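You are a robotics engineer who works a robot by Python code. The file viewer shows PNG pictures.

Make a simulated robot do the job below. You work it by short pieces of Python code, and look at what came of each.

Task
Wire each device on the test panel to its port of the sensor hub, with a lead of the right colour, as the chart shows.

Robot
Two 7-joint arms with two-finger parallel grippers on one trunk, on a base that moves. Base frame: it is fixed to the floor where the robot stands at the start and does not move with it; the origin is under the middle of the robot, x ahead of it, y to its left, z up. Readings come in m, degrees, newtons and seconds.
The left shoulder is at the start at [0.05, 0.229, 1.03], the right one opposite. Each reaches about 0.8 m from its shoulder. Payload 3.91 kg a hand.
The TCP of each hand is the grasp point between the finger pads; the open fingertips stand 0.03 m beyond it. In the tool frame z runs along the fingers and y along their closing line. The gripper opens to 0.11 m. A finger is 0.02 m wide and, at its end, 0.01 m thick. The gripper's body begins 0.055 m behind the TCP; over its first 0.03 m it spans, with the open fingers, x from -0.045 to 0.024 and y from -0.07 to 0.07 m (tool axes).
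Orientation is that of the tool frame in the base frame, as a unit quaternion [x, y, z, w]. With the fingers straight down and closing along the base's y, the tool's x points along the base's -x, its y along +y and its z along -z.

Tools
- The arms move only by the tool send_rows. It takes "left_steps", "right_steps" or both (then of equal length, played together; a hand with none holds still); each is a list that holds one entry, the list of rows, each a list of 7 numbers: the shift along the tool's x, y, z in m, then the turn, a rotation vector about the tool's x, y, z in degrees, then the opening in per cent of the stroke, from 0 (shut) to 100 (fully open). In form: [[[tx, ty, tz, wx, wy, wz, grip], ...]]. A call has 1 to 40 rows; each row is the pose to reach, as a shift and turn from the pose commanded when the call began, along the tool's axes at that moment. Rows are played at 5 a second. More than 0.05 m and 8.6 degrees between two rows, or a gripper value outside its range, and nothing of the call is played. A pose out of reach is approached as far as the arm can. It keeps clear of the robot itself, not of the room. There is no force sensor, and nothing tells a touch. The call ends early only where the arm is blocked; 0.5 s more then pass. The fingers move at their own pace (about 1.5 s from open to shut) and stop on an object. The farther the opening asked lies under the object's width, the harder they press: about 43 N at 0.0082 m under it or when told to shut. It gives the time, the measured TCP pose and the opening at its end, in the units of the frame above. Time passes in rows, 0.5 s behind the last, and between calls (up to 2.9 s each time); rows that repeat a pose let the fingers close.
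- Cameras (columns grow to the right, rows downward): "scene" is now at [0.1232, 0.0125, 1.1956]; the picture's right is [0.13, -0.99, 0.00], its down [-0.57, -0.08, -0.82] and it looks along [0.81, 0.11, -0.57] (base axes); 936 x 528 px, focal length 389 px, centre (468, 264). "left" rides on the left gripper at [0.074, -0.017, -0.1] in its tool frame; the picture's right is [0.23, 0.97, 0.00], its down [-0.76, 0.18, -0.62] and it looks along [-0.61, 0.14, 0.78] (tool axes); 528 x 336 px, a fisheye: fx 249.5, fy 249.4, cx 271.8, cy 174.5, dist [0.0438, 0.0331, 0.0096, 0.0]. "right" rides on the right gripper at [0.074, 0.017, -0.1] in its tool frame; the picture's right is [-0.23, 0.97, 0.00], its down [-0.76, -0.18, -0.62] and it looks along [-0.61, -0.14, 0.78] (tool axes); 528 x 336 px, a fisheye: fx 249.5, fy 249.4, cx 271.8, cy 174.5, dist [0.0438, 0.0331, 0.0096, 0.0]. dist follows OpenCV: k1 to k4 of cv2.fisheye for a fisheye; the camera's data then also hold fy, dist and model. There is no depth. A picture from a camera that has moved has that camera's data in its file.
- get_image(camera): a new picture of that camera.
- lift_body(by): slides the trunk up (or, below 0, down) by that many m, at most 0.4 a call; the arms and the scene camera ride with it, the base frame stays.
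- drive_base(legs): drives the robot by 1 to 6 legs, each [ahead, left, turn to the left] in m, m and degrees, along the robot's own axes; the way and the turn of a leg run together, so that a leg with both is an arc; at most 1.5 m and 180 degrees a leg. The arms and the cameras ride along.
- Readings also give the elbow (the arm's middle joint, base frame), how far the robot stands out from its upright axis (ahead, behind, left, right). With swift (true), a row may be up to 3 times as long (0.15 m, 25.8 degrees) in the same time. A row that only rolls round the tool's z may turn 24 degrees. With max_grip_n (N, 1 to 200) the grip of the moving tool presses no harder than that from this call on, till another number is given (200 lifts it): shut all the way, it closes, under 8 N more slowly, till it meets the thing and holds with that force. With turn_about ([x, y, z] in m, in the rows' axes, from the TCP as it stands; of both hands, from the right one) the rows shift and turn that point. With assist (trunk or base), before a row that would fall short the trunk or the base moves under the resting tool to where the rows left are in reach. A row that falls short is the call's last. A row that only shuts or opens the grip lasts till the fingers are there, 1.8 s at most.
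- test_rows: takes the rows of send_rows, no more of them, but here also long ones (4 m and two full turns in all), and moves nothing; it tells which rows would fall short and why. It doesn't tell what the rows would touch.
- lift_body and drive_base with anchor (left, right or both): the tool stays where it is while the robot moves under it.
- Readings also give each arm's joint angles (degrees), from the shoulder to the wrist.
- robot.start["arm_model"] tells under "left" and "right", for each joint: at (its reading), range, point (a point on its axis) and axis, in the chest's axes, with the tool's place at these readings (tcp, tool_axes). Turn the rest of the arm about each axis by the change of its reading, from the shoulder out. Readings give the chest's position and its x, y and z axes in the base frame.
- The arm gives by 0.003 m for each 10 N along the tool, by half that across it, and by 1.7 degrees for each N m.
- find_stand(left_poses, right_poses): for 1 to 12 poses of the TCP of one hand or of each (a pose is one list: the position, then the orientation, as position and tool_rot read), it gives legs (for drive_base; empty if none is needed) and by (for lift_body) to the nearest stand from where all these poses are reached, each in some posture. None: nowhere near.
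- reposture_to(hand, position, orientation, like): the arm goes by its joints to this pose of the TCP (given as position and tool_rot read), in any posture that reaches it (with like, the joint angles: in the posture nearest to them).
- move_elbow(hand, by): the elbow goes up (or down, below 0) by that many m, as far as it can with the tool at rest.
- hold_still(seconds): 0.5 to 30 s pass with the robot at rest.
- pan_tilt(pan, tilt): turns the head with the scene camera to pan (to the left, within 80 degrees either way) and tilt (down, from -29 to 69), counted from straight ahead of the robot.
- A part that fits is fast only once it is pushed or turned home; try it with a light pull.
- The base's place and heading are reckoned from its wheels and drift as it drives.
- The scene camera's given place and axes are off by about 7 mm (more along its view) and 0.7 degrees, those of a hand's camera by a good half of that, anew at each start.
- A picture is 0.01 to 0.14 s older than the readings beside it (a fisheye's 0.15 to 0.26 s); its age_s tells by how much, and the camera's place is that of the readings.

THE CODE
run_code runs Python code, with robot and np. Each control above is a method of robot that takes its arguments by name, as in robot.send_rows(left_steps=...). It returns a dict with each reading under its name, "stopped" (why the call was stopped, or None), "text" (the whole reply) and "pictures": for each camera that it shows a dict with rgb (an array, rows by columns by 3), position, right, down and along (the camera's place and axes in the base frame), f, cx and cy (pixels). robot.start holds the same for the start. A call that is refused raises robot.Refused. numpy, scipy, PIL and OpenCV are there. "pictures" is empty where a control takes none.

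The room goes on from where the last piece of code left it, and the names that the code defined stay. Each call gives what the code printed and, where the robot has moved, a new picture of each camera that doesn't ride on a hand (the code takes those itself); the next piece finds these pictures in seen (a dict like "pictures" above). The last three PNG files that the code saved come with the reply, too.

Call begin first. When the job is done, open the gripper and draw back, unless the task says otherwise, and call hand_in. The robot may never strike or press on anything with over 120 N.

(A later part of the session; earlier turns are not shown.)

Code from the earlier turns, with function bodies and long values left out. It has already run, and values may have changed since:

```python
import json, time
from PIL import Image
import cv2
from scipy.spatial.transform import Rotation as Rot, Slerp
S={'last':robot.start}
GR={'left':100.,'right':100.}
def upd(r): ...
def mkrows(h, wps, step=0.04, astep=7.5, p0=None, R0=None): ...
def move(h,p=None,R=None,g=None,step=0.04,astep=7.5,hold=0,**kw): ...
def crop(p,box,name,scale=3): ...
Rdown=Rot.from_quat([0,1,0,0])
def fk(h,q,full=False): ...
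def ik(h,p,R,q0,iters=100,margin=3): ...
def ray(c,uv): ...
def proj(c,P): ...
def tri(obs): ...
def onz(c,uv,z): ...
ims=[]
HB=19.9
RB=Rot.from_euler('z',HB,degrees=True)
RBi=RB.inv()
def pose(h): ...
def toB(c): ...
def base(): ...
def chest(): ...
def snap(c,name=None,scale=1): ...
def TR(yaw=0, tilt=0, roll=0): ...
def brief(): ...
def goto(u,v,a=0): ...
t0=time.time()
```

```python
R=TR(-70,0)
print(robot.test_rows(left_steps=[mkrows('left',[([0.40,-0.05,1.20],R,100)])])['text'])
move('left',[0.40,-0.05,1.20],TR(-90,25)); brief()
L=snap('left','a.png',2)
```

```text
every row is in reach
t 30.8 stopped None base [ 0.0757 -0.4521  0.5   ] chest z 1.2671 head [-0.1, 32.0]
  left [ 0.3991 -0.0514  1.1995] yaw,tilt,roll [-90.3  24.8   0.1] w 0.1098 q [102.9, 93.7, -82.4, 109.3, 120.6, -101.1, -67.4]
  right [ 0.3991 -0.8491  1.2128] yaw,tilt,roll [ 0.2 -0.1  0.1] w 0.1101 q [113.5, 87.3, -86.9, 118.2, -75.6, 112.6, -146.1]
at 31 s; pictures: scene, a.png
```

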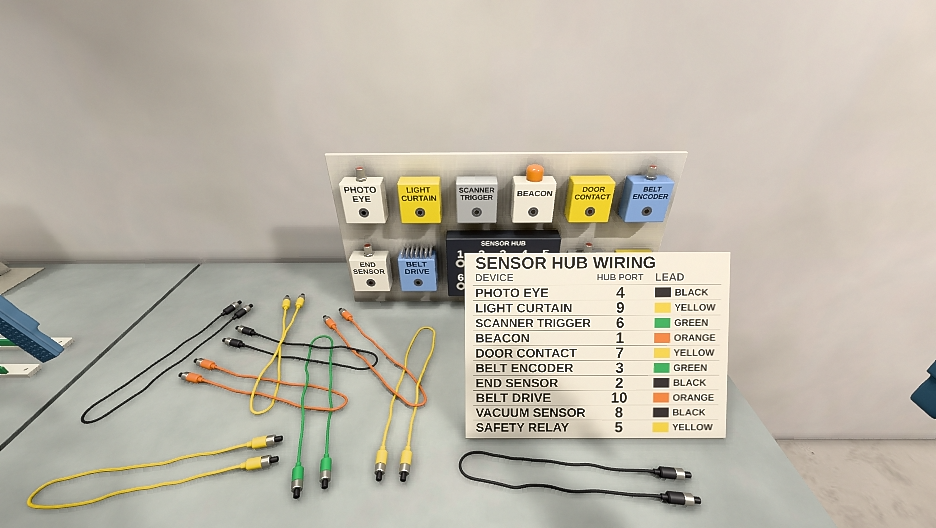

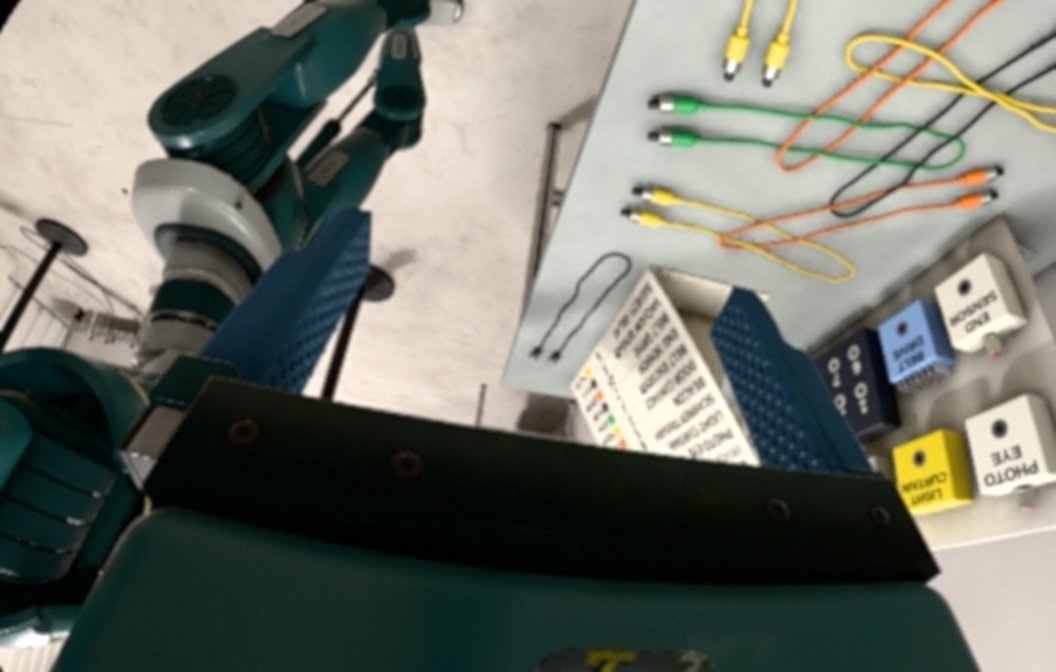

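```python
move('left',[0.40,-0.05,1.21],TR(0,10))
goto(0.18,-0.45); brief()
wp=[([0.55,-0.80,1.30],TR(0,20),100),([0.80,-0.68,1.33],TR(0,30),100)]
print(robot.test_rows(right_steps=[mkrows('right',wp)])['text'])
wp=[([0.55,-0.80,1.30],TR(0,20),100),([0.78,-0.68,1.30],TR(60,20),100)]
print(robot.test_rows(right_steps=[mkrows('right',wp)])['text'])
```

```text
t 35.3 stopped None base [ 0.1781 -0.4498  0.3   ] chest z 1.2642 head [-0.1, 32.0]
  left [ 0.5036 -0.0465  1.2098] yaw,tilt,roll [ 0.1 10.  -0.1] w 0.1098 q [99.5, 91.7, -71.1, 123.0, 100.5, -105.4, 32.4]
  right [ 0.5036 -0.8474  1.2129] yaw,tilt,roll [ 0.2 -0.1  0.1] w 0.1101 q [113.8, 87.0, -86.6, 117.9, -75.3, 113.2, -145.9]
every row is in reach
right hand would fall short: row 8, 9, 10, 11 (row 8: joint 7 at its end (1 is at the shoulder); short by 0.021 m and 5.0 degrees; another posture of the arm reaches the last pose; with assist the robot looks for a place from which the rows are in reach)
at 35 s; pictures: scene
```

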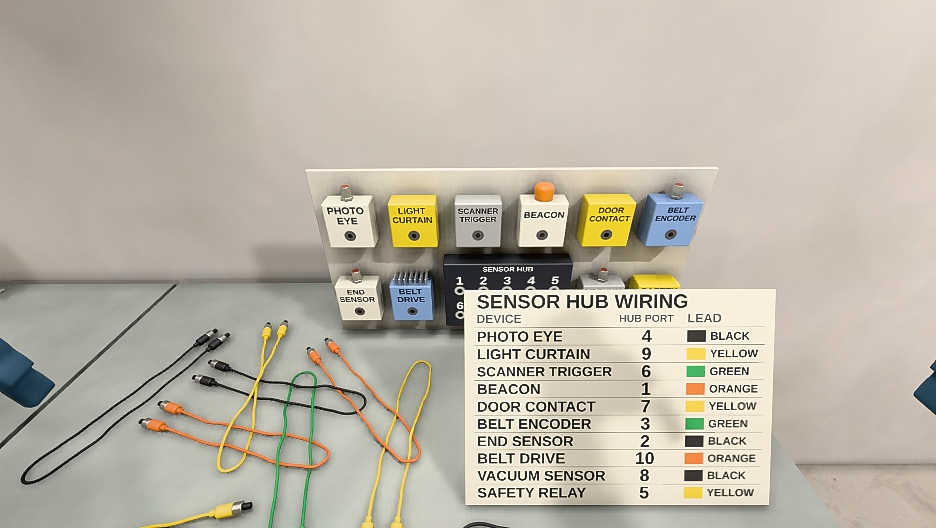

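```python
def repost(h,p,R,like=None):
    kw={} if like is None else {'like':[float(x) for x in like]}
    r=upd(robot.reposture_to(hand=h,position=[float(x) for x in RB.apply(np.array(p,float))],orientation=[float(x) for x in (RB*R).as_quat()],**kw))
    if r['stopped']: print('STOPPED',r['stopped'])
    return r
move('right',[0.52,-0.85,1.28],TR(0,30))
repost('right',[0.52,-0.85,1.28],TR(0,30),like=[100,90,-71,120,100,-95,30]); brief()
print(robot.test_rows(right_steps=[mkrows('right',[([0.84,-0.68,1.30],TR(0,15),100)])])['text'])
print(robot.test_rows(right_steps=[mkrows('right',[([0.80,-0.68,1.30],TR(60,15),100)])])['text'])
```

```text
t 41.7 stopped None base [ 0.1786 -0.4497  0.3   ] chest z 1.2642 head [-0.1, 32.0]
  left [ 0.5036 -0.0465  1.21  ] yaw,tilt,roll [ 0.1 10.  -0.1] w 0.1098 q [99.5, 91.7, -71.1, 123.0, 100.5, -105.4, 32.4]
  right [ 0.5212 -0.8498  1.2794] yaw,tilt,roll [-0.1 29.9  0.2] w 0.1101 q [108.7, 94.7, -66.6, 125.2, 97.7, -99.5, 31.9]
every row is in reach
every row is in reach
at 42 s; pictures: scene
```

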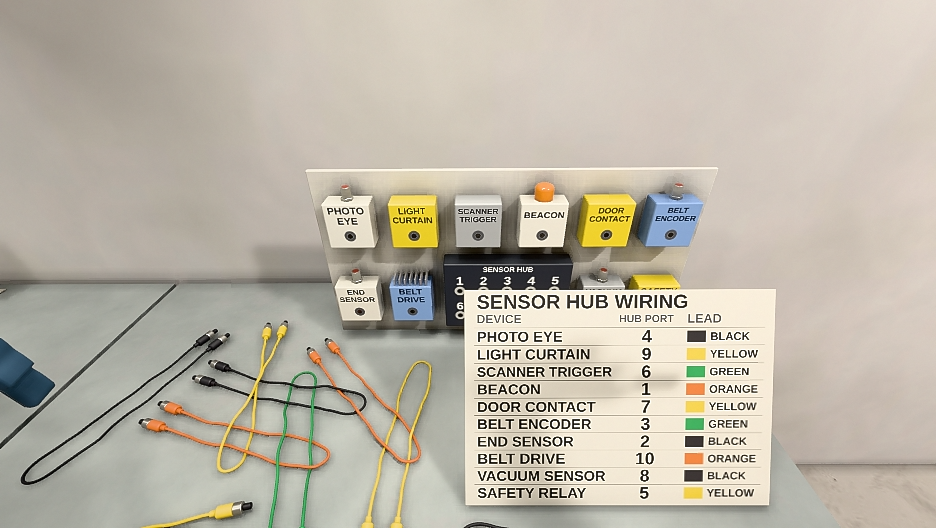

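```python
move('right',[0.82,-0.74,1.29],TR(80,10),hold=1); brief()
R1=snap('right','a.png',2); print(R1['position'])
```

```text
t 44.6 stopped None base [ 0.1785 -0.4498  0.3   ] chest z 1.2645 head [-0.1, 32.0]
  left [ 0.5041 -0.0473  1.2101] yaw,tilt,roll [ 0.1 10.1 -0.2] w 0.1098 q [99.4, 91.8, -71.2, 123.1, 100.4, -105.1, 32.4]
  right [ 0.805  -0.7453  1.2914] yaw,tilt,roll [76.6 10.7 -0.6] w 0.1101 q [109.1, 15.5, -73.5, 12.1, 83.4, -109.7, -76.5]
[ 0.7677 -0.8286  1.3763]
at 45 s; pictures: scene, a.png
```

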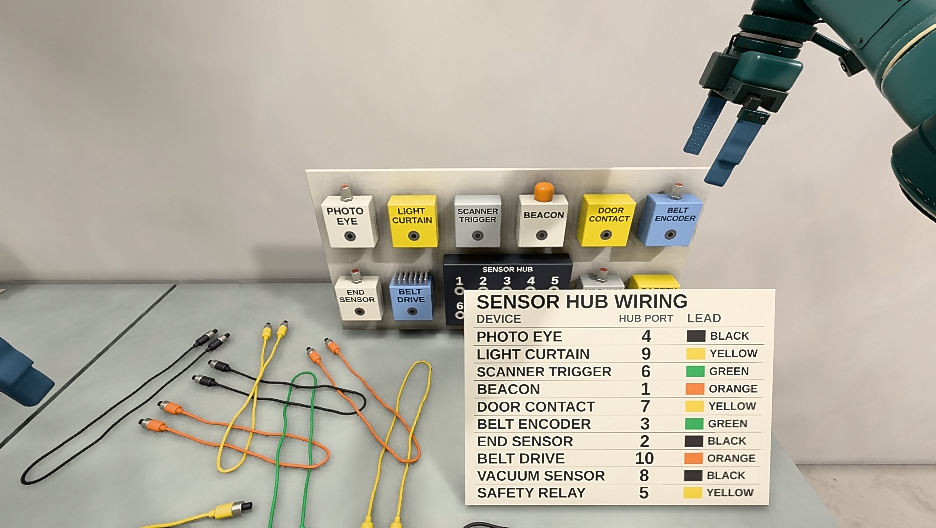

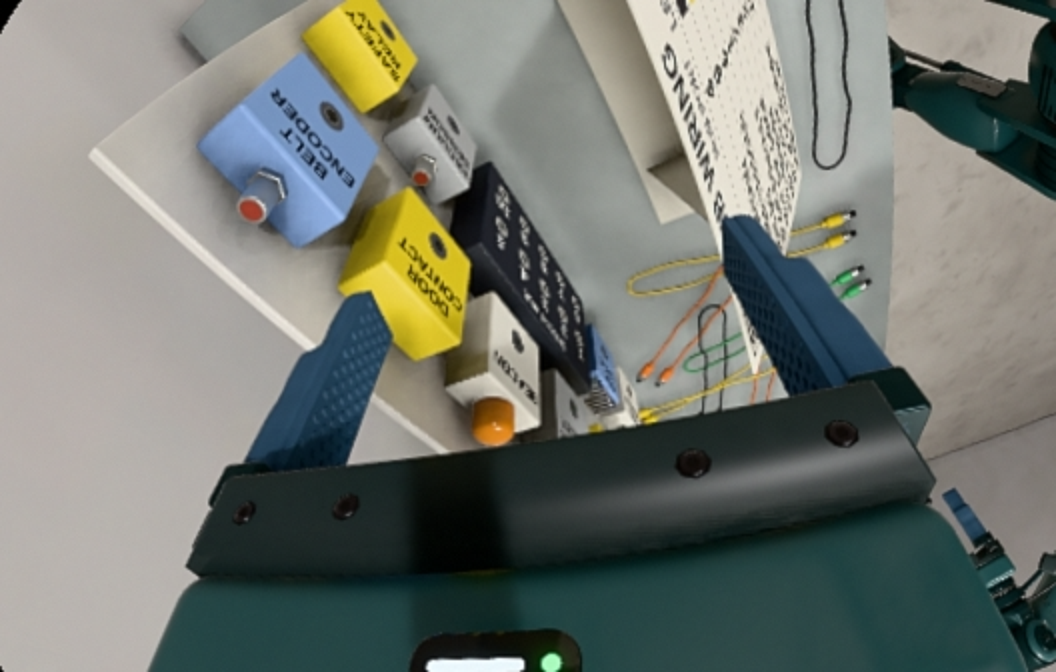

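```python
print(S['last']['text'][:300])
move('right',[0.52,-0.85,1.28],TR(0,30))
goto(0.18,-1.10); upd(robot.pan_tilt(pan=30,tilt=35)); brief()
P5=snap('scene')
```

```text
t: 44.6
left_position: [0.4901, 0.1271, 1.2101]
left_tool_rot: [-0.173, 0.981, 0.014, 0.087]
left_width: 0.1098
left_joint angles: [99.4, 91.8, -71.2, 123.1, 100.4, -105.1, 32.4]
left_elbow: [0.1885, 0.1643, 1.2701]
right_position: [1.0106, -0.4268, 1.2914]
right_tool_rot: [0.743, -0.663, -0.066, -0
STOPPED stopped in leg 1: the robot was blocked (the scanner: something stands in the base's way); the commanded pose is now the measured one
t 57.2 stopped None base [ 0.185  -0.8571  0.1   ] chest z 1.2609 head [30.0, 35.1]
  left [ 0.5075 -0.4547  1.2094] yaw,tilt,roll [ 0.1 10.1 -0.2] w 0.1098 q [99.8, 91.4, -70.7, 122.7, 100.7, -105.9, 32.5]
  right [ 0.5241 -1.256   1.2764] yaw,tilt,roll [ 0.  29.9  0. ] w 0.1101 q [100.7, 94.7, -59.0, 125.2, 98.1, -98.9, 32.0]
at 57 s; pictures: scene
```

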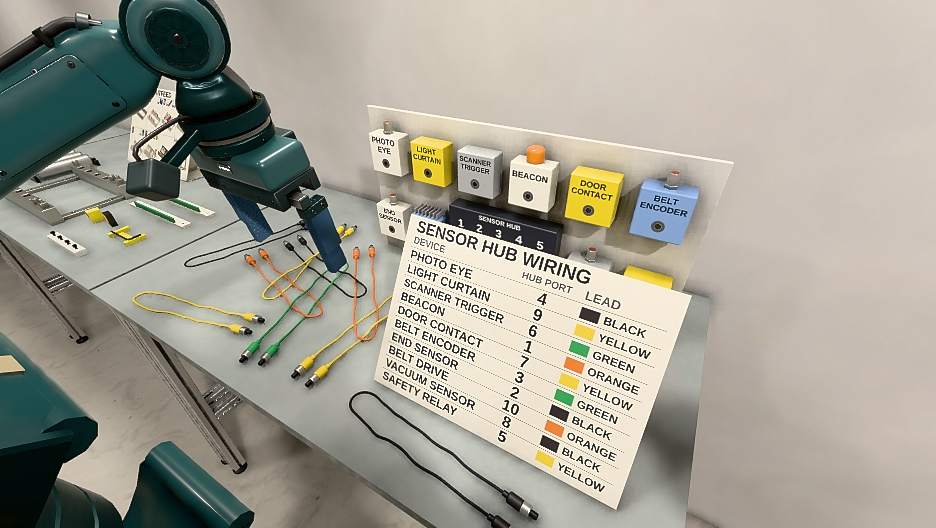

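```python
move('left',[0.48,-0.45,1.30],TR(0,30))
goto(0.03,-0.857); goto(0.03,-1.40); 
upd(robot.pan_tilt(pan=-20,tilt=45)); Q=snap('scene','a.png')
upd(robot.pan_tilt(pan=30,tilt=30)); brief()
P5=snap('scene')
```

```text
t 68.1 stopped None base [ 0.0265 -1.3939 -0.1   ] chest z 1.2597 head [29.9, 30.1]
  left [ 0.3289 -0.9856  1.3008] yaw,tilt,roll [-0.3 29.8  0.3] w 0.1098 q [108.6, 97.1, -57.9, 126.1, 103.8, -105.9, 31.0]
  right [ 0.3659 -1.7931  1.2786] yaw,tilt,roll [-0.5 29.9  0.1] w 0.1101 q [100.7, 94.7, -59.0, 125.2, 98.1, -98.9, 32.0]
at 68 s; pictures: scene, a.png
```

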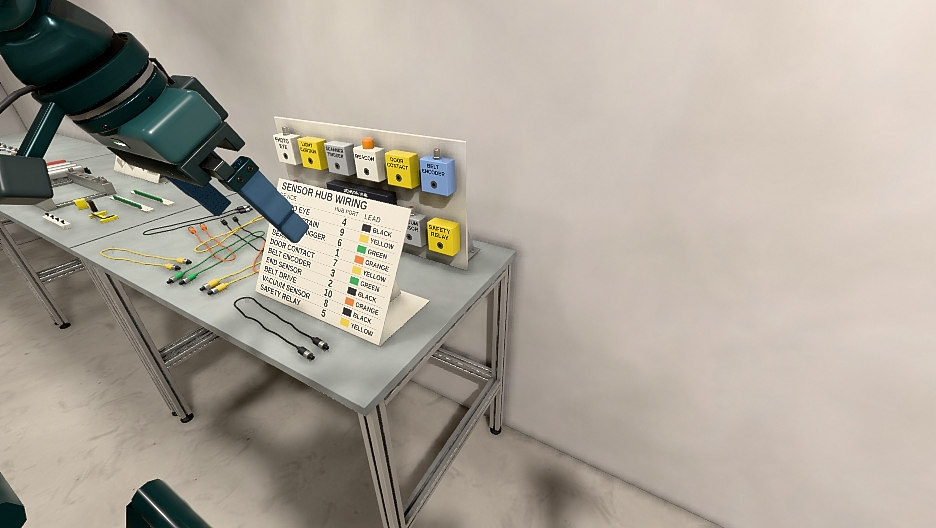

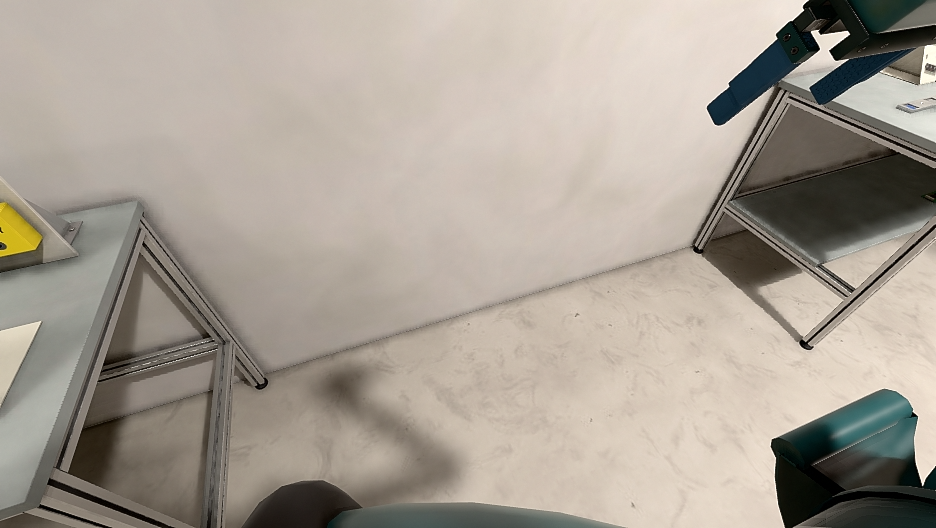

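```python
goto(0.36,-1.55,0); goto(0.36,-1.55,70)
upd(robot.pan_tilt(pan=-5,tilt=30)); brief()
P6=snap('scene'); crop(P6,(300,120,700,400),'a.png',3)
```

```text
t 75.8 stopped None base [ 0.3595 -1.5512 70.6   ] chest z 1.2612 head [-5.0, 30.1]
  left [ 0.0766 -1.1321  1.3019] yaw,tilt,roll [70.2 29.9  0.2] w 0.1098 q [108.6, 97.1, -57.9, 126.1, 103.8, -105.9, 31.0]
  right [ 0.851  -1.3656  1.2766] yaw,tilt,roll [70.1 29.9  0.1] w 0.1101 q [100.7, 94.7, -59.0, 125.2, 98.1, -98.9, 32.0]
at 76 s; pictures: scene, a.png
```

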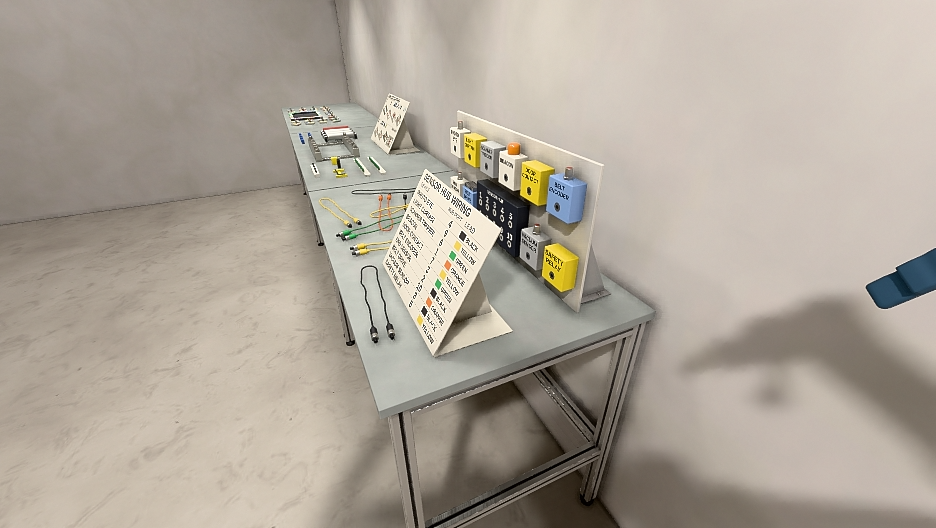

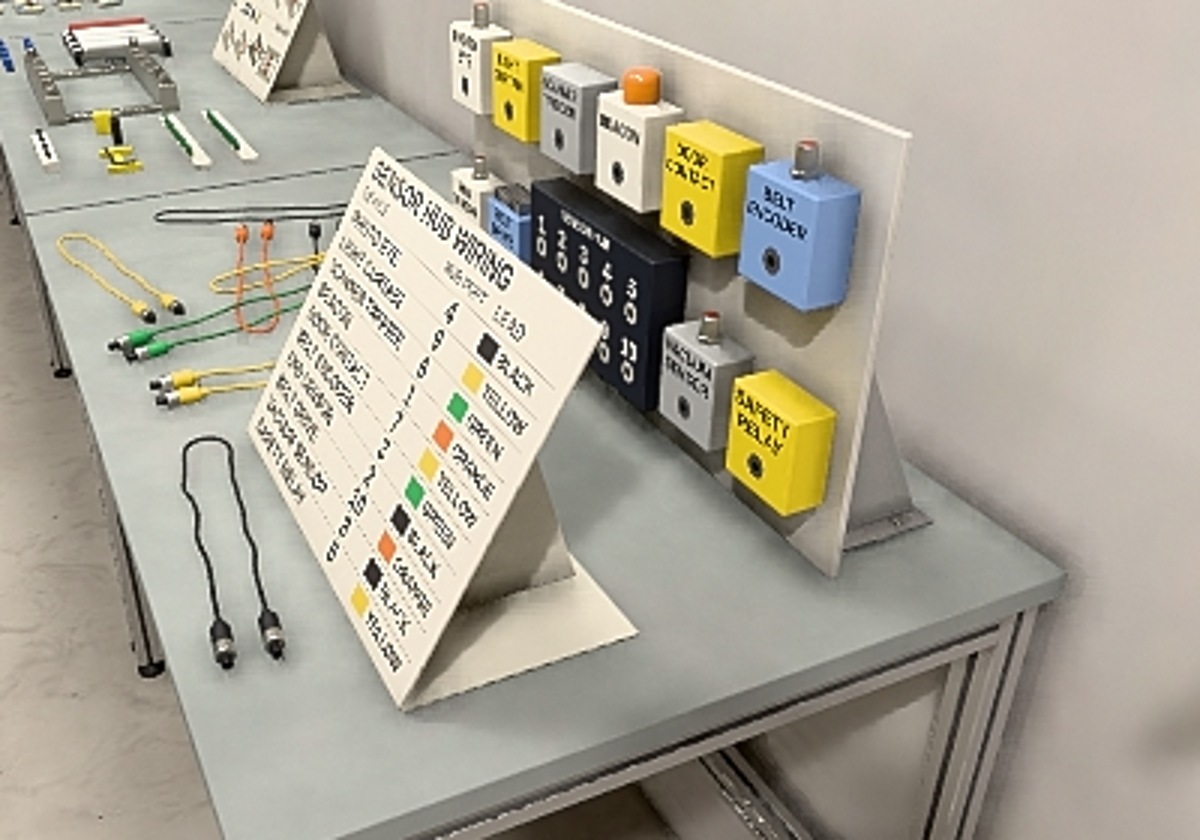

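```python
def elbow(h): return RBi.apply(S['last'][h+'_elbow'])
print(elbow('right'))
move('right',[0.85,-1.10,1.32],TR(70,30)); print(elbow('right'))
goto(0.45,-1.36,70); brief(); print(elbow('right'))
print(robot.test_rows(right_steps=[mkrows('right',[([0.84,-0.80,1.30],TR(90,20),100)])])['text'])
print(robot.test_rows(right_steps=[mkrows('right',[([1.0,-0.80,1.32],TR(80,20),100)])])['text'])
```

```text
[ 0.878  -1.692   1.2697]
[ 0.859  -1.438   1.3174]
t 80.4 stopped None base [ 0.4524 -1.3584 70.6   ] chest z 1.2586 head [-5.0, 30.1]
  left [ 0.1673 -0.9396  1.3016] yaw,tilt,roll [70.5 29.8  0.2] w 0.1098 q [108.7, 96.7, -57.6, 125.8, 103.9, -106.4, 31.1]
  right [ 0.9366 -0.9043  1.3191] yaw,tilt,roll [70.3 29.8 -0. ] w 0.1101 q [103.0, 44.8, -66.8, 76.7, 75.5, -97.9, 28.8]
[ 0.9524 -1.2395  1.3191]
every row is in reach
right hand would fall short: row 4 (row 4: the arm is stretched; short by 0.031 m and 4.0 degrees; no clear posture reaches the last pose from here; it does with the base 0.1 m ahead and 0.0 to the left; it does with the tool turned by [30.0, 5.0, 0.0] degrees about the base axes; with assist the robot looks for a place from which the rows are in reach)
at 80 s; pictures: scene
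```

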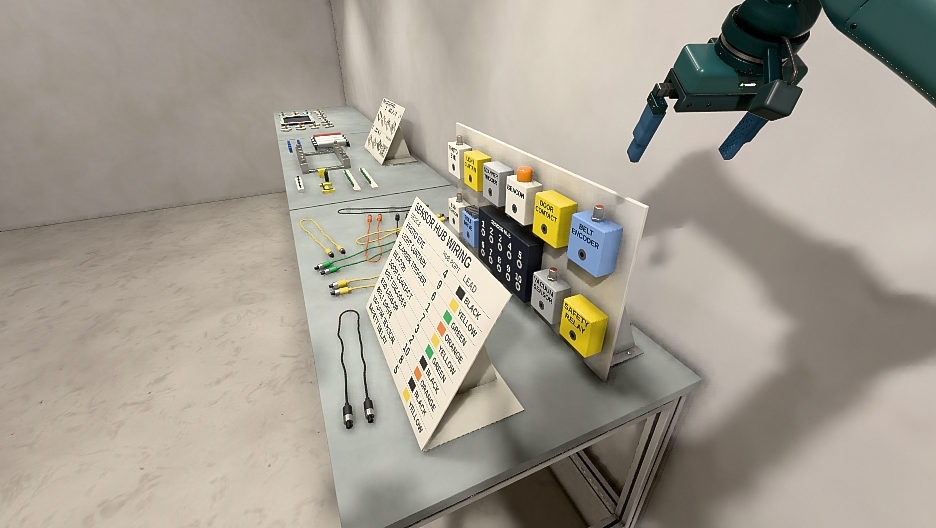

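```python
move('right',[1.0,-0.86,1.31],TR(85,35),hold=2); print(elbow('right')); a=snap('right')
move('right',[0.86,-0.80,1.22+0.06],TR(100,25),hold=2); b=snap('right')
def both(ims,name,scale=1.5,flip=True,cols=2):
    ar=[(i['rgb'] if isinstance(i,dict) else i) for i in ims]
    if flip: ar=[x[::-1,::-1] for x in ar]
    while len(ar)%cols: ar.append(np.zeros_like(ar[0]))
    im=Image.fromarray(np.vstack([np.hstack(ar[i:i+cols]) for i in range(0,len(ar),cols)]))
    im.resize((int(im.width*scale),int(im.height*scale)),Image.BICUBIC).save(name)
both([a,b],'a.png'); brief()
```

```text
[ 0.9439 -1.224   1.3109]
t 83.8 stopped None base [ 0.4526 -1.3582 70.6   ] chest z 1.2611 head [-5.0, 30.1]
  left [ 0.1673 -0.9393  1.3005] yaw,tilt,roll [70.5 29.8  0.2] w 0.1098 q [108.5, 97.3, -58.1, 126.3, 103.8, -105.7, 30.9]
  right [ 0.8598 -0.7994  1.28  ] yaw,tilt,roll [100.4  24.9  -0.1] w 0.1101 q [100.1, 22.9, -65.9, 47.9, 80.0, -92.2, -5.1]
at 84 s; pictures: scene, a.png
```

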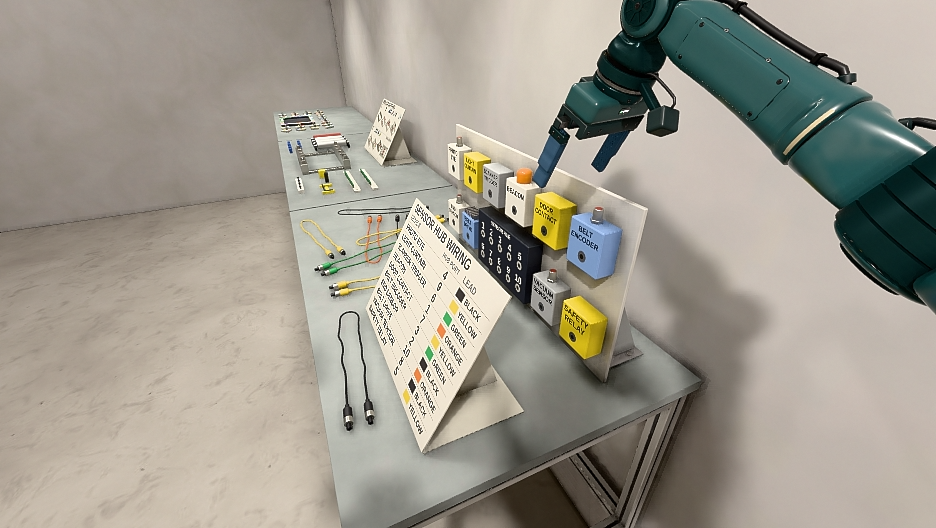

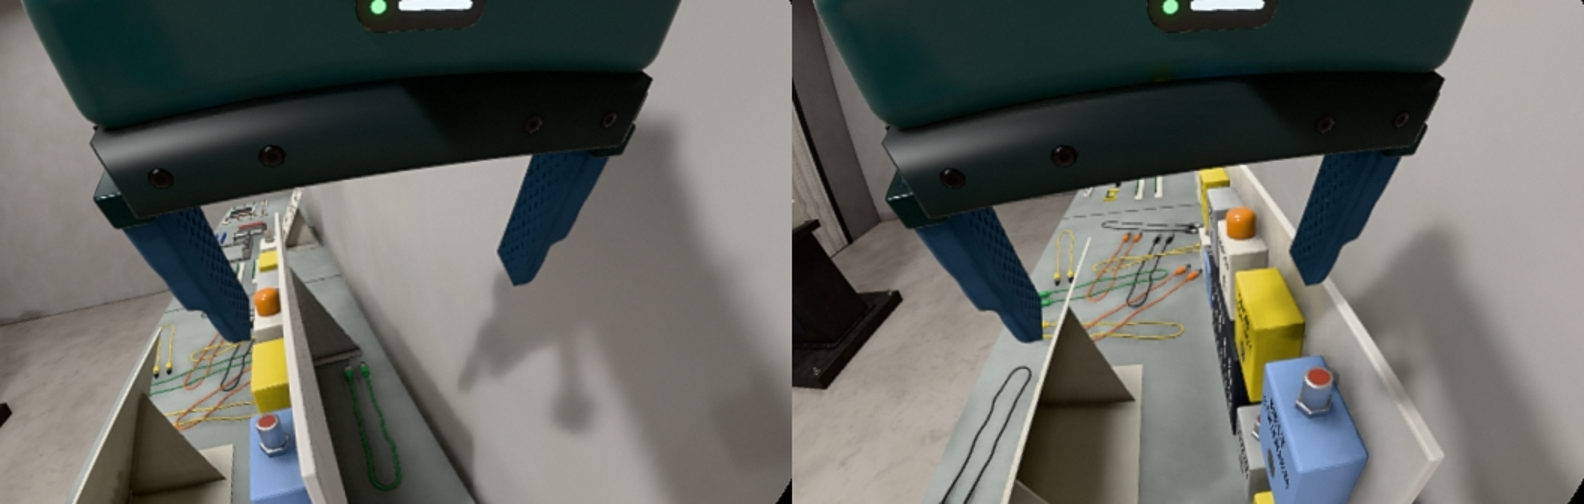

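```python
A1=a
move('right',[0.90,-0.84,1.31],TR(90,25))
move('right',[1.03,-0.87,1.31],TR(88,10),hold=2); print(elbow('right')); A2=snap('right'); brief()
both([A1,A2],'a.png',2,flip=False,cols=1)
print(A1['position'],A2['position'])
```

```text
[ 0.8377 -1.1418  1.376 ]
t 85.8 stopped None base [ 0.4525 -1.3581 70.6   ] chest z 1.2584 head [-5.0, 30.1]
  left [ 0.168  -0.9386  1.3014] yaw,tilt,roll [70.5 29.8  0.2] w 0.1098 q [108.7, 96.5, -57.5, 125.7, 103.9, -106.5, 31.2]
  right [ 0.9903 -0.8626  1.3105] yaw,tilt,roll [88.5 14.2 -0.1] w 0.1101 q [112.4, 15.7, -74.1, 7.0, 77.1, -101.2, -25.5]
[ 0.9741 -0.9754  1.3508] [ 0.9682 -0.9584  1.3901]
at 86 s; pictures: scene, a.png
```

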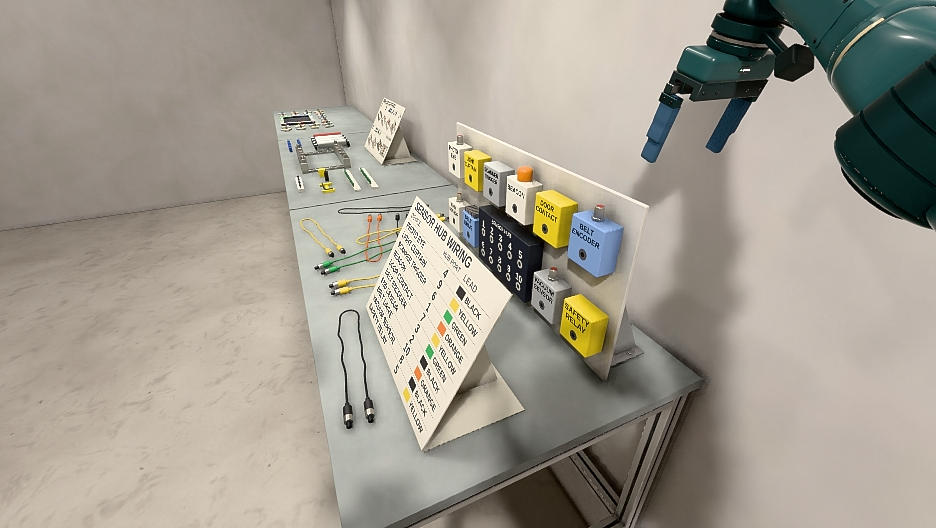

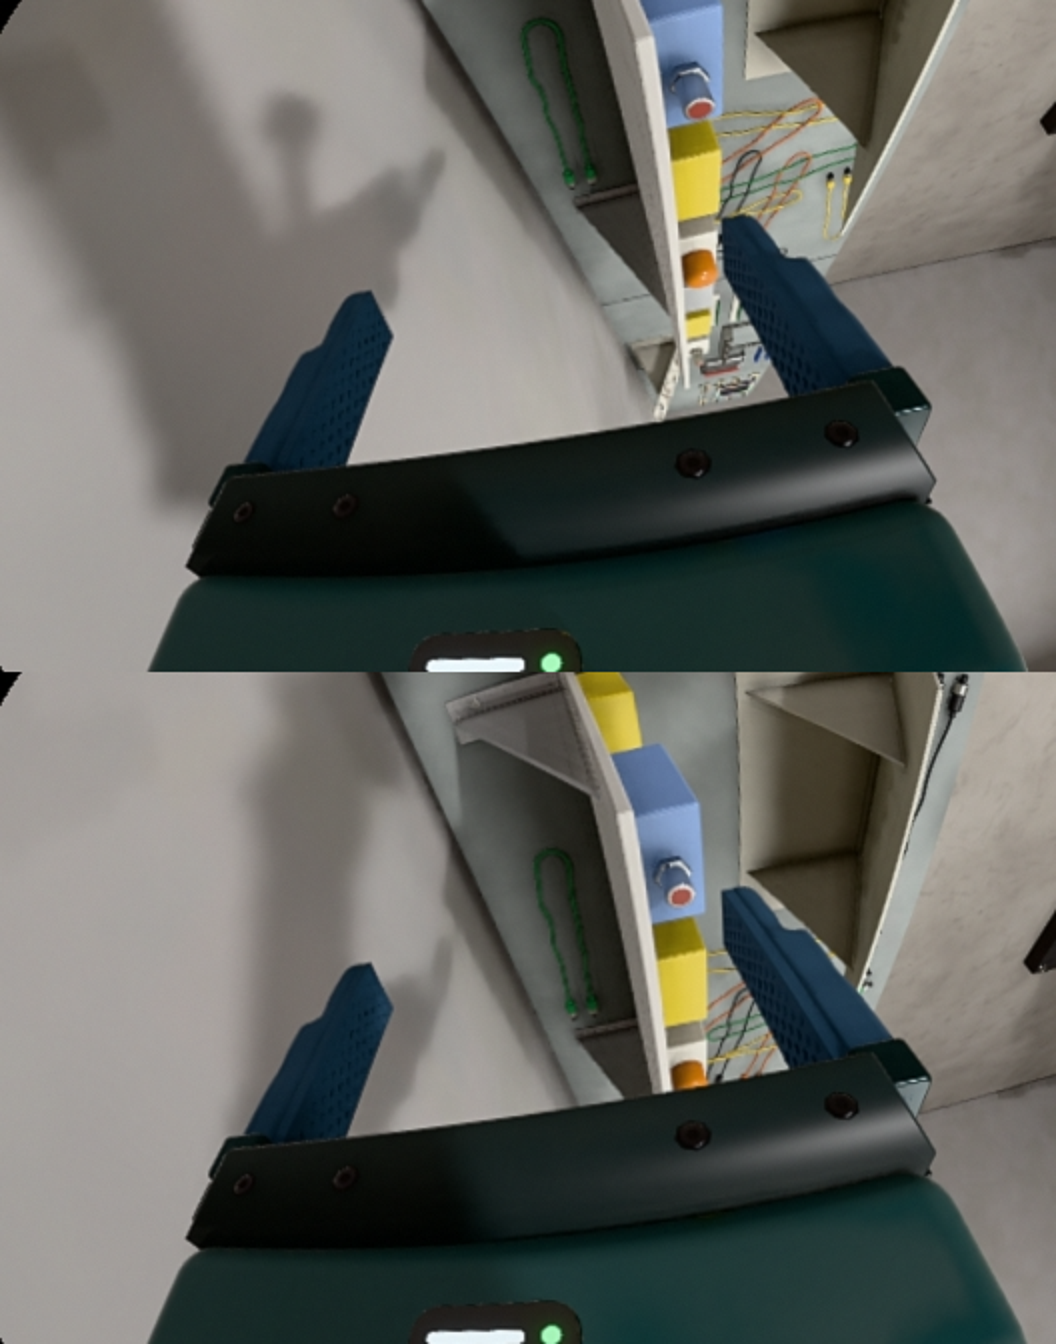

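```python
ZT=0.853
for n,uv in dict(loop=(540,19),pl1=(569,178),pl2=(590,173),gusL=(576,201),gusLin=(637,186),back1=(420,0),back2=(600,300),panbase=(592,0)).items(): print('A1',n,onz(A1,np.array(uv)/2,ZT))
for n,uv in dict(loop=(552,850),pl1=(572,1006),pl2=(591,1005),gusL=(578,1034),gusR1=(447,704),gusR2=(460,744),gusRin=(558,675),back1=(385,672),back2=(570,1100),panbase=(580,800)).items(): print('A2',n,onz(A2,(np.array(uv)-[0,672])/2,ZT))
for k,c in [('P6',P6)]:
    for n,uv in dict(tBR=(655,310),tFR=(379,411),panBR=(578,312),g1=(611,293),chFR=(434,356),chBR=(512,331)).items(): print(k,n,onz(c,uv,ZT))
def onu(c,uv,u):
    o,d=ray(c,uv); return o+d*(u-o[0])/d[0]
def onv(c,uv,v):
    o,d=ray(c,uv); return o+d*(v-o[1])/d[1]
print(onv(A2,(598/2,(796-672)/2),-0.81), onv(P6,(592,245),-0.81), onv(P6,(603,164),-0.877))
move('right',[0.90,-0.95,1.31],TR(80,25)); brief()
```

```text
A1 loop [ 1.0153 -0.6084  0.853 ]
A1 pl1 [ 1.0588 -0.2878  0.853 ]
A1 pl2 [ 1.0229 -0.2865  0.853 ]
A1 gusL [ 1.0634 -0.214   0.853 ]
A1 gusLin [ 0.951  -0.2139  0.853 ]
A1 back1 [ 1.1262 -0.6857  0.853 ]
A1 back2 [1.1075 0.2873 0.853 ]
A1 panbase [ 0.9534 -0.6133  0.853 ]
A2 loop [ 1.017  -0.6099  0.853 ]
A2 pl1 [ 1.0577 -0.297   0.853 ]
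A2 pl2 [ 1.0257 -0.2895  0.853 ]
A2 gusL [ 1.0638 -0.213   0.853 ]
A2 gusR1 [ 1.0763 -0.822   0.853 ]
A2 gusR2 [ 1.0787 -0.7753  0.853 ]
A2 gusRin [ 0.9595 -0.819   0.853 ]
A2 back1 [ 1.1233 -0.875   0.853 ]
A2 back2 [1.1306 0.0333 0.853 ]
A2 panbase [ 0.9685 -0.67    0.853 ]
P6 tBR [ 1.1527 -0.9177  0.853 ]
P6 tFR [ 0.4601 -0.9343  0.853 ]
P6 panBR [ 0.974  -0.8453  0.853 ]
P6 g1 [ 1.1059 -0.8146  0.853 ]
P6 chFR [ 0.599 -0.843  0.853]
P6 chBR [ 0.7902 -0.8406  0.853 ]
[ 0.9572 -0.81    1.1139] [ 1.0147 -0.81    1.0128] [ 0.9409 -0.877   1.2308]
t 87.7 stopped None base [ 0.4525 -1.3581 70.6   ] chest z 1.2592 head [-5.0, 30.1]
  left [ 0.1682 -0.9382  1.3012] yaw,tilt,roll [70.5 29.8  0.2] w 0.1098 q [108.6, 97.0, -57.8, 126.0, 103.8, -106.0, 31.0]
  right [ 0.901  -0.9517  1.3083] yaw,tilt,roll [79.7 25.3  0. ] w 0.1101 q [99.5, 50.0, -61.7, 89.1, 82.7, -103.7, 27.8]
at 88 s; pictures: scene
```

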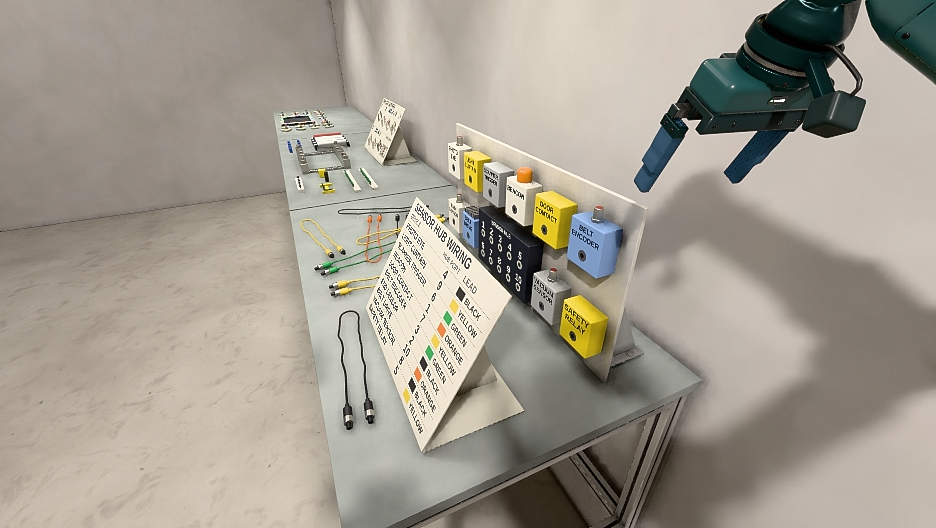

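```python
for n,uv in dict(w1=(275,374),w2=(480,313),w3=(688,247),legBR=(262,385),rb1=(697,251),rb2=(806,346),).items(): print(n,onz(Q,uv,0.0))
print('tBR',onz(Q,(139,201),ZT),'panBR',onz(Q,(77,254),ZT))
goto(0.45,-1.62,90)
move('right',[0.60,-1.22,1.27],TR(90,0),g=40); upd(robot.pan_tilt(pan=-15,tilt=5)); brief()
G1=snap('scene')
def draw(c,pts,name=None,box=None,scale=2,col=(255,0,0),lines=(),im=None):
    a=np.ascontiguousarray(c['rgb']); 
    if box is None: box=(0,0,a.shape[1],a.shape[0])
    a=np.array(Image.fromarray(a).crop(box).resize((int((box[2]-box[0])*scale),int((box[3]-box[1])*scale)),Image.BICUBIC))
    f=lambda P:((proj(c,P)+0.5-np.array(box[:2]))*scale-0.5)
    for P in pts:
        q=f(P); cv2.circle(a,(int(round(q[0])),int(round(q[1]))),2,col,-1)
    for A,B in lines:
        q=f(np.linspace(A,B,12)); cv2.polylines(a,[np.round(q).astype(np.int32)],False,col,1,cv2.LINE_AA)
    if name: Image.fromarray(a).save(name)
    return a
def boxlines(p,R,lo,hi):
    import itertools
    L=[]
    for ax in range(3):
        o=[i for i in range(3) if i!=ax]
        for s in itertools.product([0,1],repeat=2):
            a=np.array(lo,float); 
            for i,k in zip(o,s): a[i]=(lo,hi)[k][i]
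            b=a.copy(); b[ax]=hi[ax]; L.append((p+R.apply(a),p+R.apply(b)))
    return L
p,R=pose('right')
draw(G1,[p],'a.png',(300,0,936,528),2,lines=boxlines(p,R,(-0.045,-0.07,-0.085),(0.024,0.07,-0.055)));
```

```text
w1 [ 1.1433 -0.9675  0.    ]
w2 [ 1.1478 -1.8477  0.    ]
w3 [ 1.1796 -3.0553  0.    ]
legBR [ 1.1105 -0.9191  0.    ]
rb1 [ 1.1381 -3.0776  0.    ]
rb2 [ 0.5117 -3.0797  0.    ]
tBR [ 1.1359 -0.94    0.853 ] panBR [ 0.9677 -0.8596  0.853 ]
t 93.8 stopped None base [ 0.4539 -1.6139 90.4   ] chest z 1.2602 head [-15.0, 4.9]
  left [ 0.0429 -1.3184  1.3013] yaw,tilt,roll [90.2 29.8  0.2] w 0.1098 q [108.6, 97.0, -57.8, 126.0, 103.8, -106.0, 31.0]
  right [ 0.6011 -1.2203  1.2697] yaw,tilt,roll [89.9 -0.   0. ] w 0.0444 q [118.0, 40.2, -87.1, 104.7, 116.7, -104.3, 69.0]
at 94 s; pictures: scene, a.png
```

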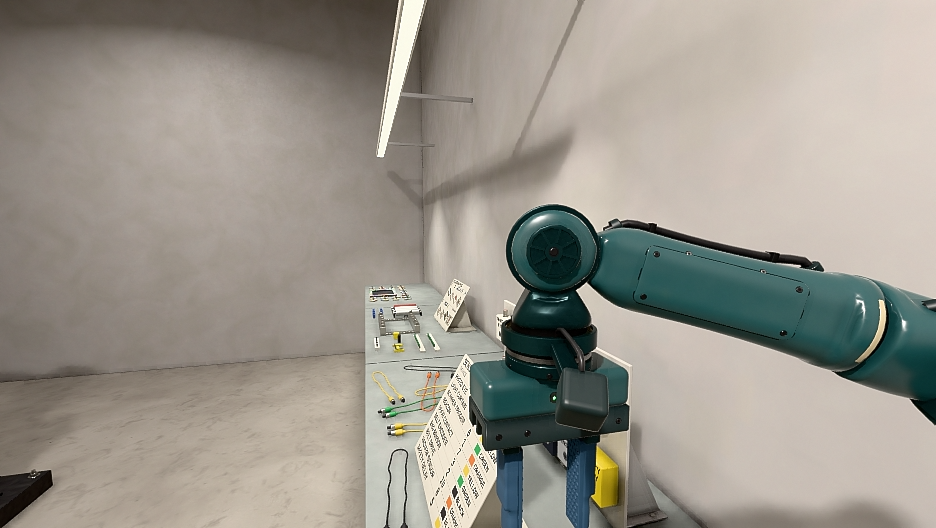

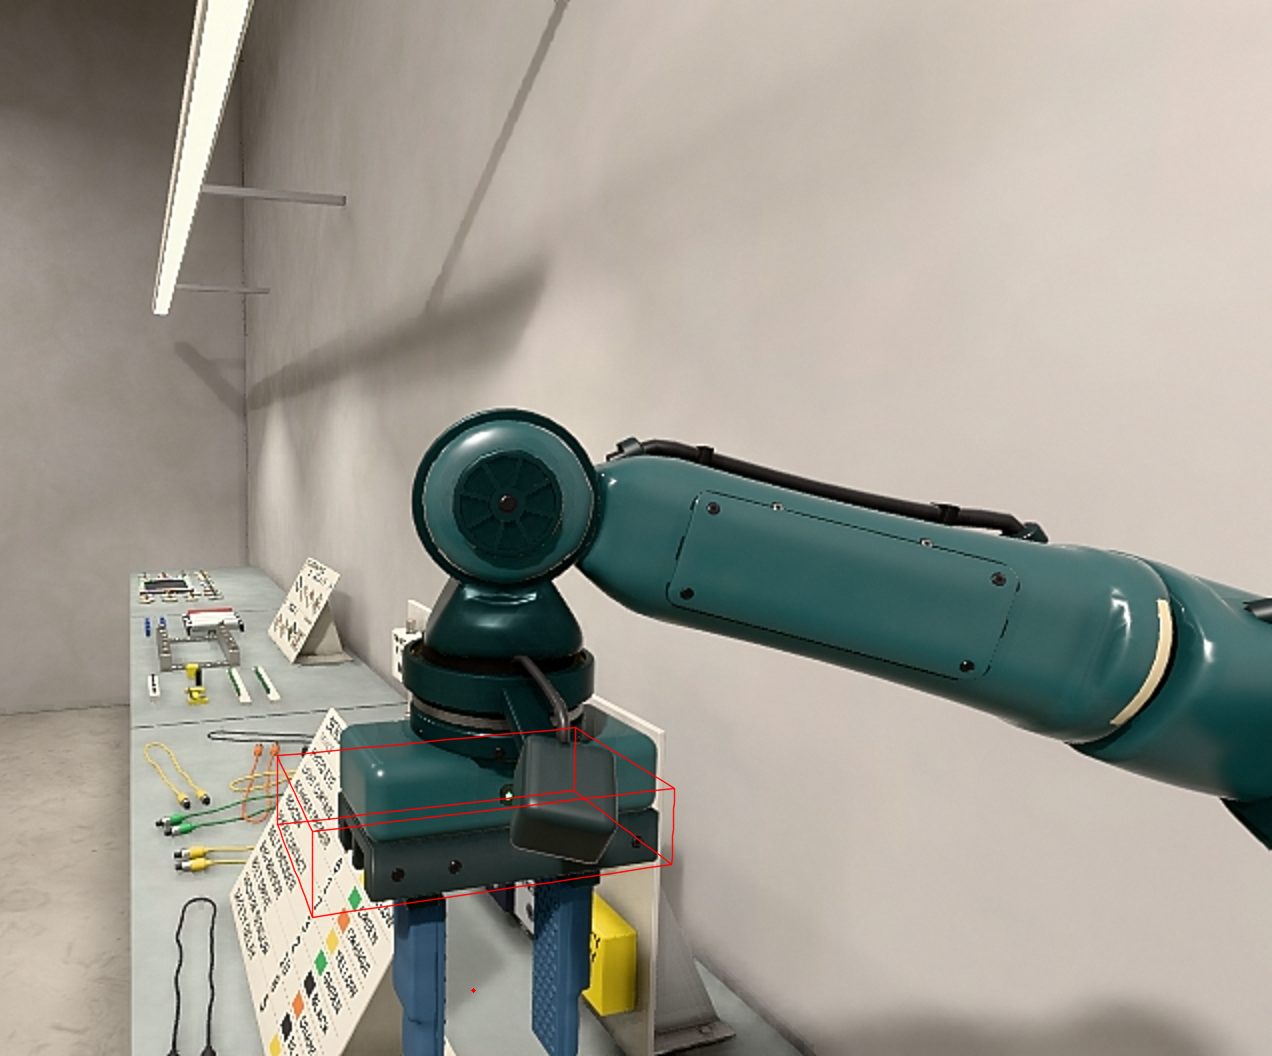

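```python
goto(0.45,-1.90,90)
def armpts(h):
    q=S['last'][h+'_joint angles']; P,M,pts,axs=fk(h,q,True); cp,cR=chest()
    return cp+cR.apply(pts)
b=base(); off=np.array([b[0]-0.78,b[1]+1.25,0])
def rep():
    a=armpts('right')-off; p,R=pose('right')
    print('tcp',p-off,'sh',a[1],'el',a[3],'wr',a[5],'q',S['last']['right_joint angles'],S['last']['stands out'])
move('right',np.array([1.05,-0.60,1.28])+off,TR(90,45),g=40); rep()
upd(robot.move_elbow(hand='right',by=-0.25)); rep()
```

```text
tcp [ 1.0511 -0.5999  1.2765] sh [ 1.0093 -1.2024  1.2603] el [ 1.2095 -0.9762  1.3327] wr [ 1.0504 -0.7336  1.4115] q [107.9, 44.3, -90.0, 79.6, 73.2, -68.4, 38.8] [0.681, 0.295, 0.602, 0.493]
tcp [ 1.0509 -0.6     1.2765] sh [ 1.0093 -1.2025  1.2603] el [ 1.0724 -0.9118  1.1707] wr [ 1.0502 -0.7334  1.4117] q [69.1, 12.7, -7.5, 79.5, 14.6, -102.2, 5.1] [0.681, 0.295, 0.601, 0.35]
at 101 s; pictures: scene
```

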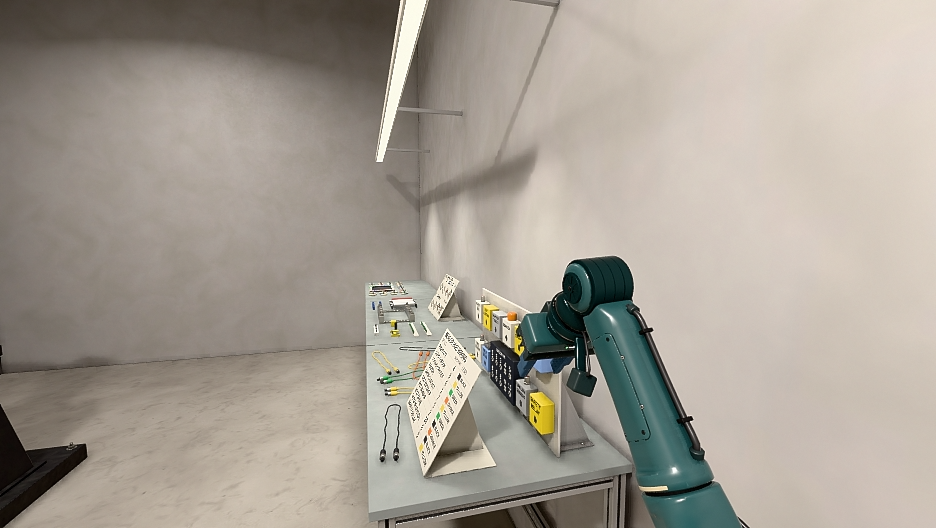

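```python
for z,tl,v in [(1.18,40,-0.59),(1.08,35,-0.58),(0.98,30,-0.58),(0.885,25,-0.58)]:
    move('right',np.array([1.05,v,z])+off,TR(90,tl)); rep()
for z,tl,v in [(0.98,30,-0.58),(1.08,35,-0.58),(1.18,40,-0.59),(1.28,45,-0.59),(1.45,65,-0.59)]:
    move('right',np.array([1.05,v,z])+off,TR(90,tl)); rep()
```

```text
tcp [ 1.0473 -0.5887  1.1832] sh [ 1.0092 -1.2025  1.2603] el [ 1.0718 -0.9309  1.1231] wr [ 1.048  -0.7117  1.3275] q [59.4, 12.6, -7.9, 78.8, 14.2, -96.5, 5.6] [0.69, 0.295, 0.602, 0.349]
tcp [ 1.0501 -0.5798  1.0809] sh [ 1.0091 -1.2025  1.2603] el [ 1.0706 -0.9501  1.09  ] wr [ 1.0522 -0.6886  1.2372] q [52.2, 12.4, -8.4, 72.3, 14.1, -88.3, 4.5] [0.697, 0.295, 0.602, 0.348]
tcp [ 1.0522 -0.5815  0.9791] sh [ 1.0092 -1.2025  1.2603] el [ 1.0653 -0.9668  1.0659] wr [ 1.0519 -0.6766  1.1435] q [46.7, 11.4, -9.3, 63.3, 13.4, -78.6, 3.4] [0.695, 0.295, 0.602, 0.342]
tcp [ 1.0508 -0.5807  0.8835] sh [ 1.0092 -1.2025  1.2603] el [ 1.0521 -0.9604  1.0706] wr [ 1.0519 -0.66    1.0566] q [48.2, 9.0, -10.2, 43.7, 13.1, -66.0, 1.0] [0.694, 0.295, 0.602, 0.332]
tcp [ 1.0503 -0.5764  0.9818] sh [ 1.0091 -1.2025  1.2603] el [ 1.0625 -0.9621  1.0709] wr [ 1.0508 -0.6711  1.1456] q [48.0, 10.9, -9.2, 61.3, 13.1, -78.2, 3.7] [0.7, 0.295, 0.602, 0.339]
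tcp [ 1.049  -0.5818  1.0811] sh [ 1.0092 -1.2025  1.2603] el [ 1.0702 -0.9506  1.089 ] wr [ 1.0507 -0.6893  1.2365] q [52.0, 12.3, -8.5, 72.6, 13.8, -88.2, 4.2] [0.697, 0.295, 0.602, 0.347]
tcp [ 1.0533 -0.5894  1.1782] sh [ 1.0092 -1.2025  1.2603] el [ 1.0741 -0.932   1.1219] wr [ 1.0525 -0.7111  1.3247] q [59.1, 13.0, -7.6, 78.6, 14.5, -96.4, 5.1] [0.69, 0.295, 0.602, 0.351]
tcp [ 1.0464 -0.5908  1.2814] sh [ 1.0093 -1.2024  1.2603] el [ 1.0695 -0.9086  1.1792] wr [ 1.0477 -0.7251  1.4163] q [70.8, 12.2, -8.0, 76.6, 14.3, -101.0, 5.2] [0.69, 0.295, 0.602, 0.346]
tcp [ 1.0485 -0.5888  1.4505] sh [ 1.0092 -1.2025  1.2603] el [ 1.0647 -0.8968  1.261 ] wr [ 1.0486 -0.7614  1.529 ] q [86.4, 11.3, -7.8, 71.7, 12.9, -91.8, 4.1] [0.695, 0.295, 0.602, 0.341]
at 112 s; pictures: scene
```

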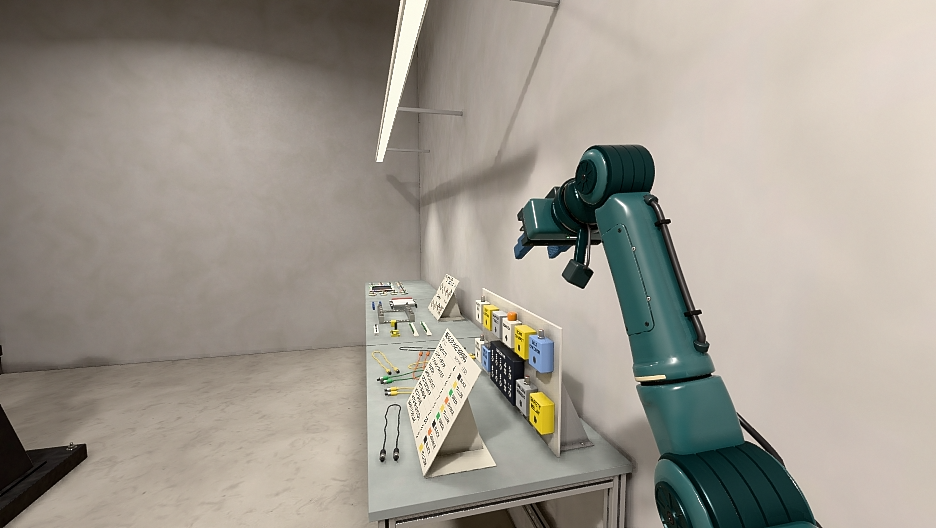

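```python
CMD={}
def resync(hs=('left','right')):
    for h in hs: CMD[h]=pose(h)
def path(h,wps,step=0.04,astep=7.5,hold=0,quiet=False,**kw):
    # wps: list of (p,R[,grip]); uses the tracked commanded pose
    W=[]
    for w in wps:
        if len(w)>2 and w[2] is not None: GR[h]=float(w[2])
        W.append((np.array(w[0],float),w[1],GR[h]))
    p0,R0=CMD[h]
    rows=mkrows(h,W,step,astep,p0,R0); rows+=[rows[-1]]*hold
    while rows:
        part,rows=rows[:40],rows[40:]
        r=upd(robot.send_rows(**{h+'_steps':[part]},**kw))
        L=part[-1]; pn=p0+R0.apply(L[:3]); Rn=R0*Rot.from_rotvec(L[3:6],degrees=True)
        CMD[h]=(pn,Rn)
        extra=[l for l in r['text'].split('\n') if l.split(':')[0] not in r]
        if r['stopped'] or extra:
            print('NOTE',r['stopped'],extra)
            if r['stopped'] or any('short' in e for e in extra):
                resync([h]); r['bad']=True; return r
        rows=[[*map(float,Rn.inv().apply(p0+R0.apply(x[:3])-pn)),*map(float,(Rn.inv()*R0*Rot.from_rotvec(x[3:6],degrees=True)).as_rotvec(degrees=True)),x[6]] for x in rows]
        p0,R0=pn,Rn
    pm,Rm=pose(h); e=np.linalg.norm(pm-CMD[h][0])
    if e>0.008 and not quiet: print('off by',pm-CMD[h][0])
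    return r
def move(h,p=None,R=None,g=None,**kw):
    return path(h,[(CMD[h][0] if p is None else p,CMD[h][1] if R is None else R,g)],**kw)
def test(h,wps):
    return robot.test_rows(**{h+'_steps':[mkrows(h,[(w[0],w[1],GR[h]) for w in wps],0.15,25,*CMD[h])]})['text']
def settle(s=0.5):
    return upd(robot.hold_still(seconds=s))
_goto=goto
def goto(u,v,a=0):
    r=_goto(u,v,a); settle(); resync(); return r
def lift(by):
    r=upd(robot.lift_body(by=float(by))); settle(); resync(); return r
_repost=repost
def repost(h,p,R,like=None):
    r=_repost(h,p,R,like); settle(); resync([h]); return r
def melbow(h,by):
    r=upd(robot.move_elbow(hand=h,by=by)); settle(); resync([h]); return r
def look(pan,tilt):
    upd(robot.pan_tilt(pan=pan,tilt=tilt)); return snap('scene')
goto(0.72,-1.90,90); goto(0.72,-1.45,90)
off=np.zeros(3); rep()
W1=look(-10,40); brief()
```

```text
tcp [ 0.9979 -0.7853  1.4484] sh [ 0.9572 -1.399   1.26  ] el [ 1.0136 -1.0935  1.2607] wr [ 0.9979 -0.9581  1.5287] q [86.4, 11.3, -7.8, 71.7, 12.9, -91.8, 4.1] [0.695, 0.295, 0.602, 0.341]
t 121.1 stopped None base [ 0.7277 -1.4485 90.3   ] chest z 1.26 head [-10.0, 40.0]
  left [ 0.3207 -1.1539  1.3012] yaw,tilt,roll [89.9 29.7  0.1] w 0.1098 q [109.4, 97.0, -58.7, 126.1, 103.8, -106.0, 31.0]
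  right [ 0.9979 -0.7853  1.4485] yaw,tilt,roll [89.8 65.1  0.2] w 0.0444 q [86.4, 11.3, -7.8, 71.7, 12.9, -91.8, 4.1]
at 121 s; pictures: scene
```

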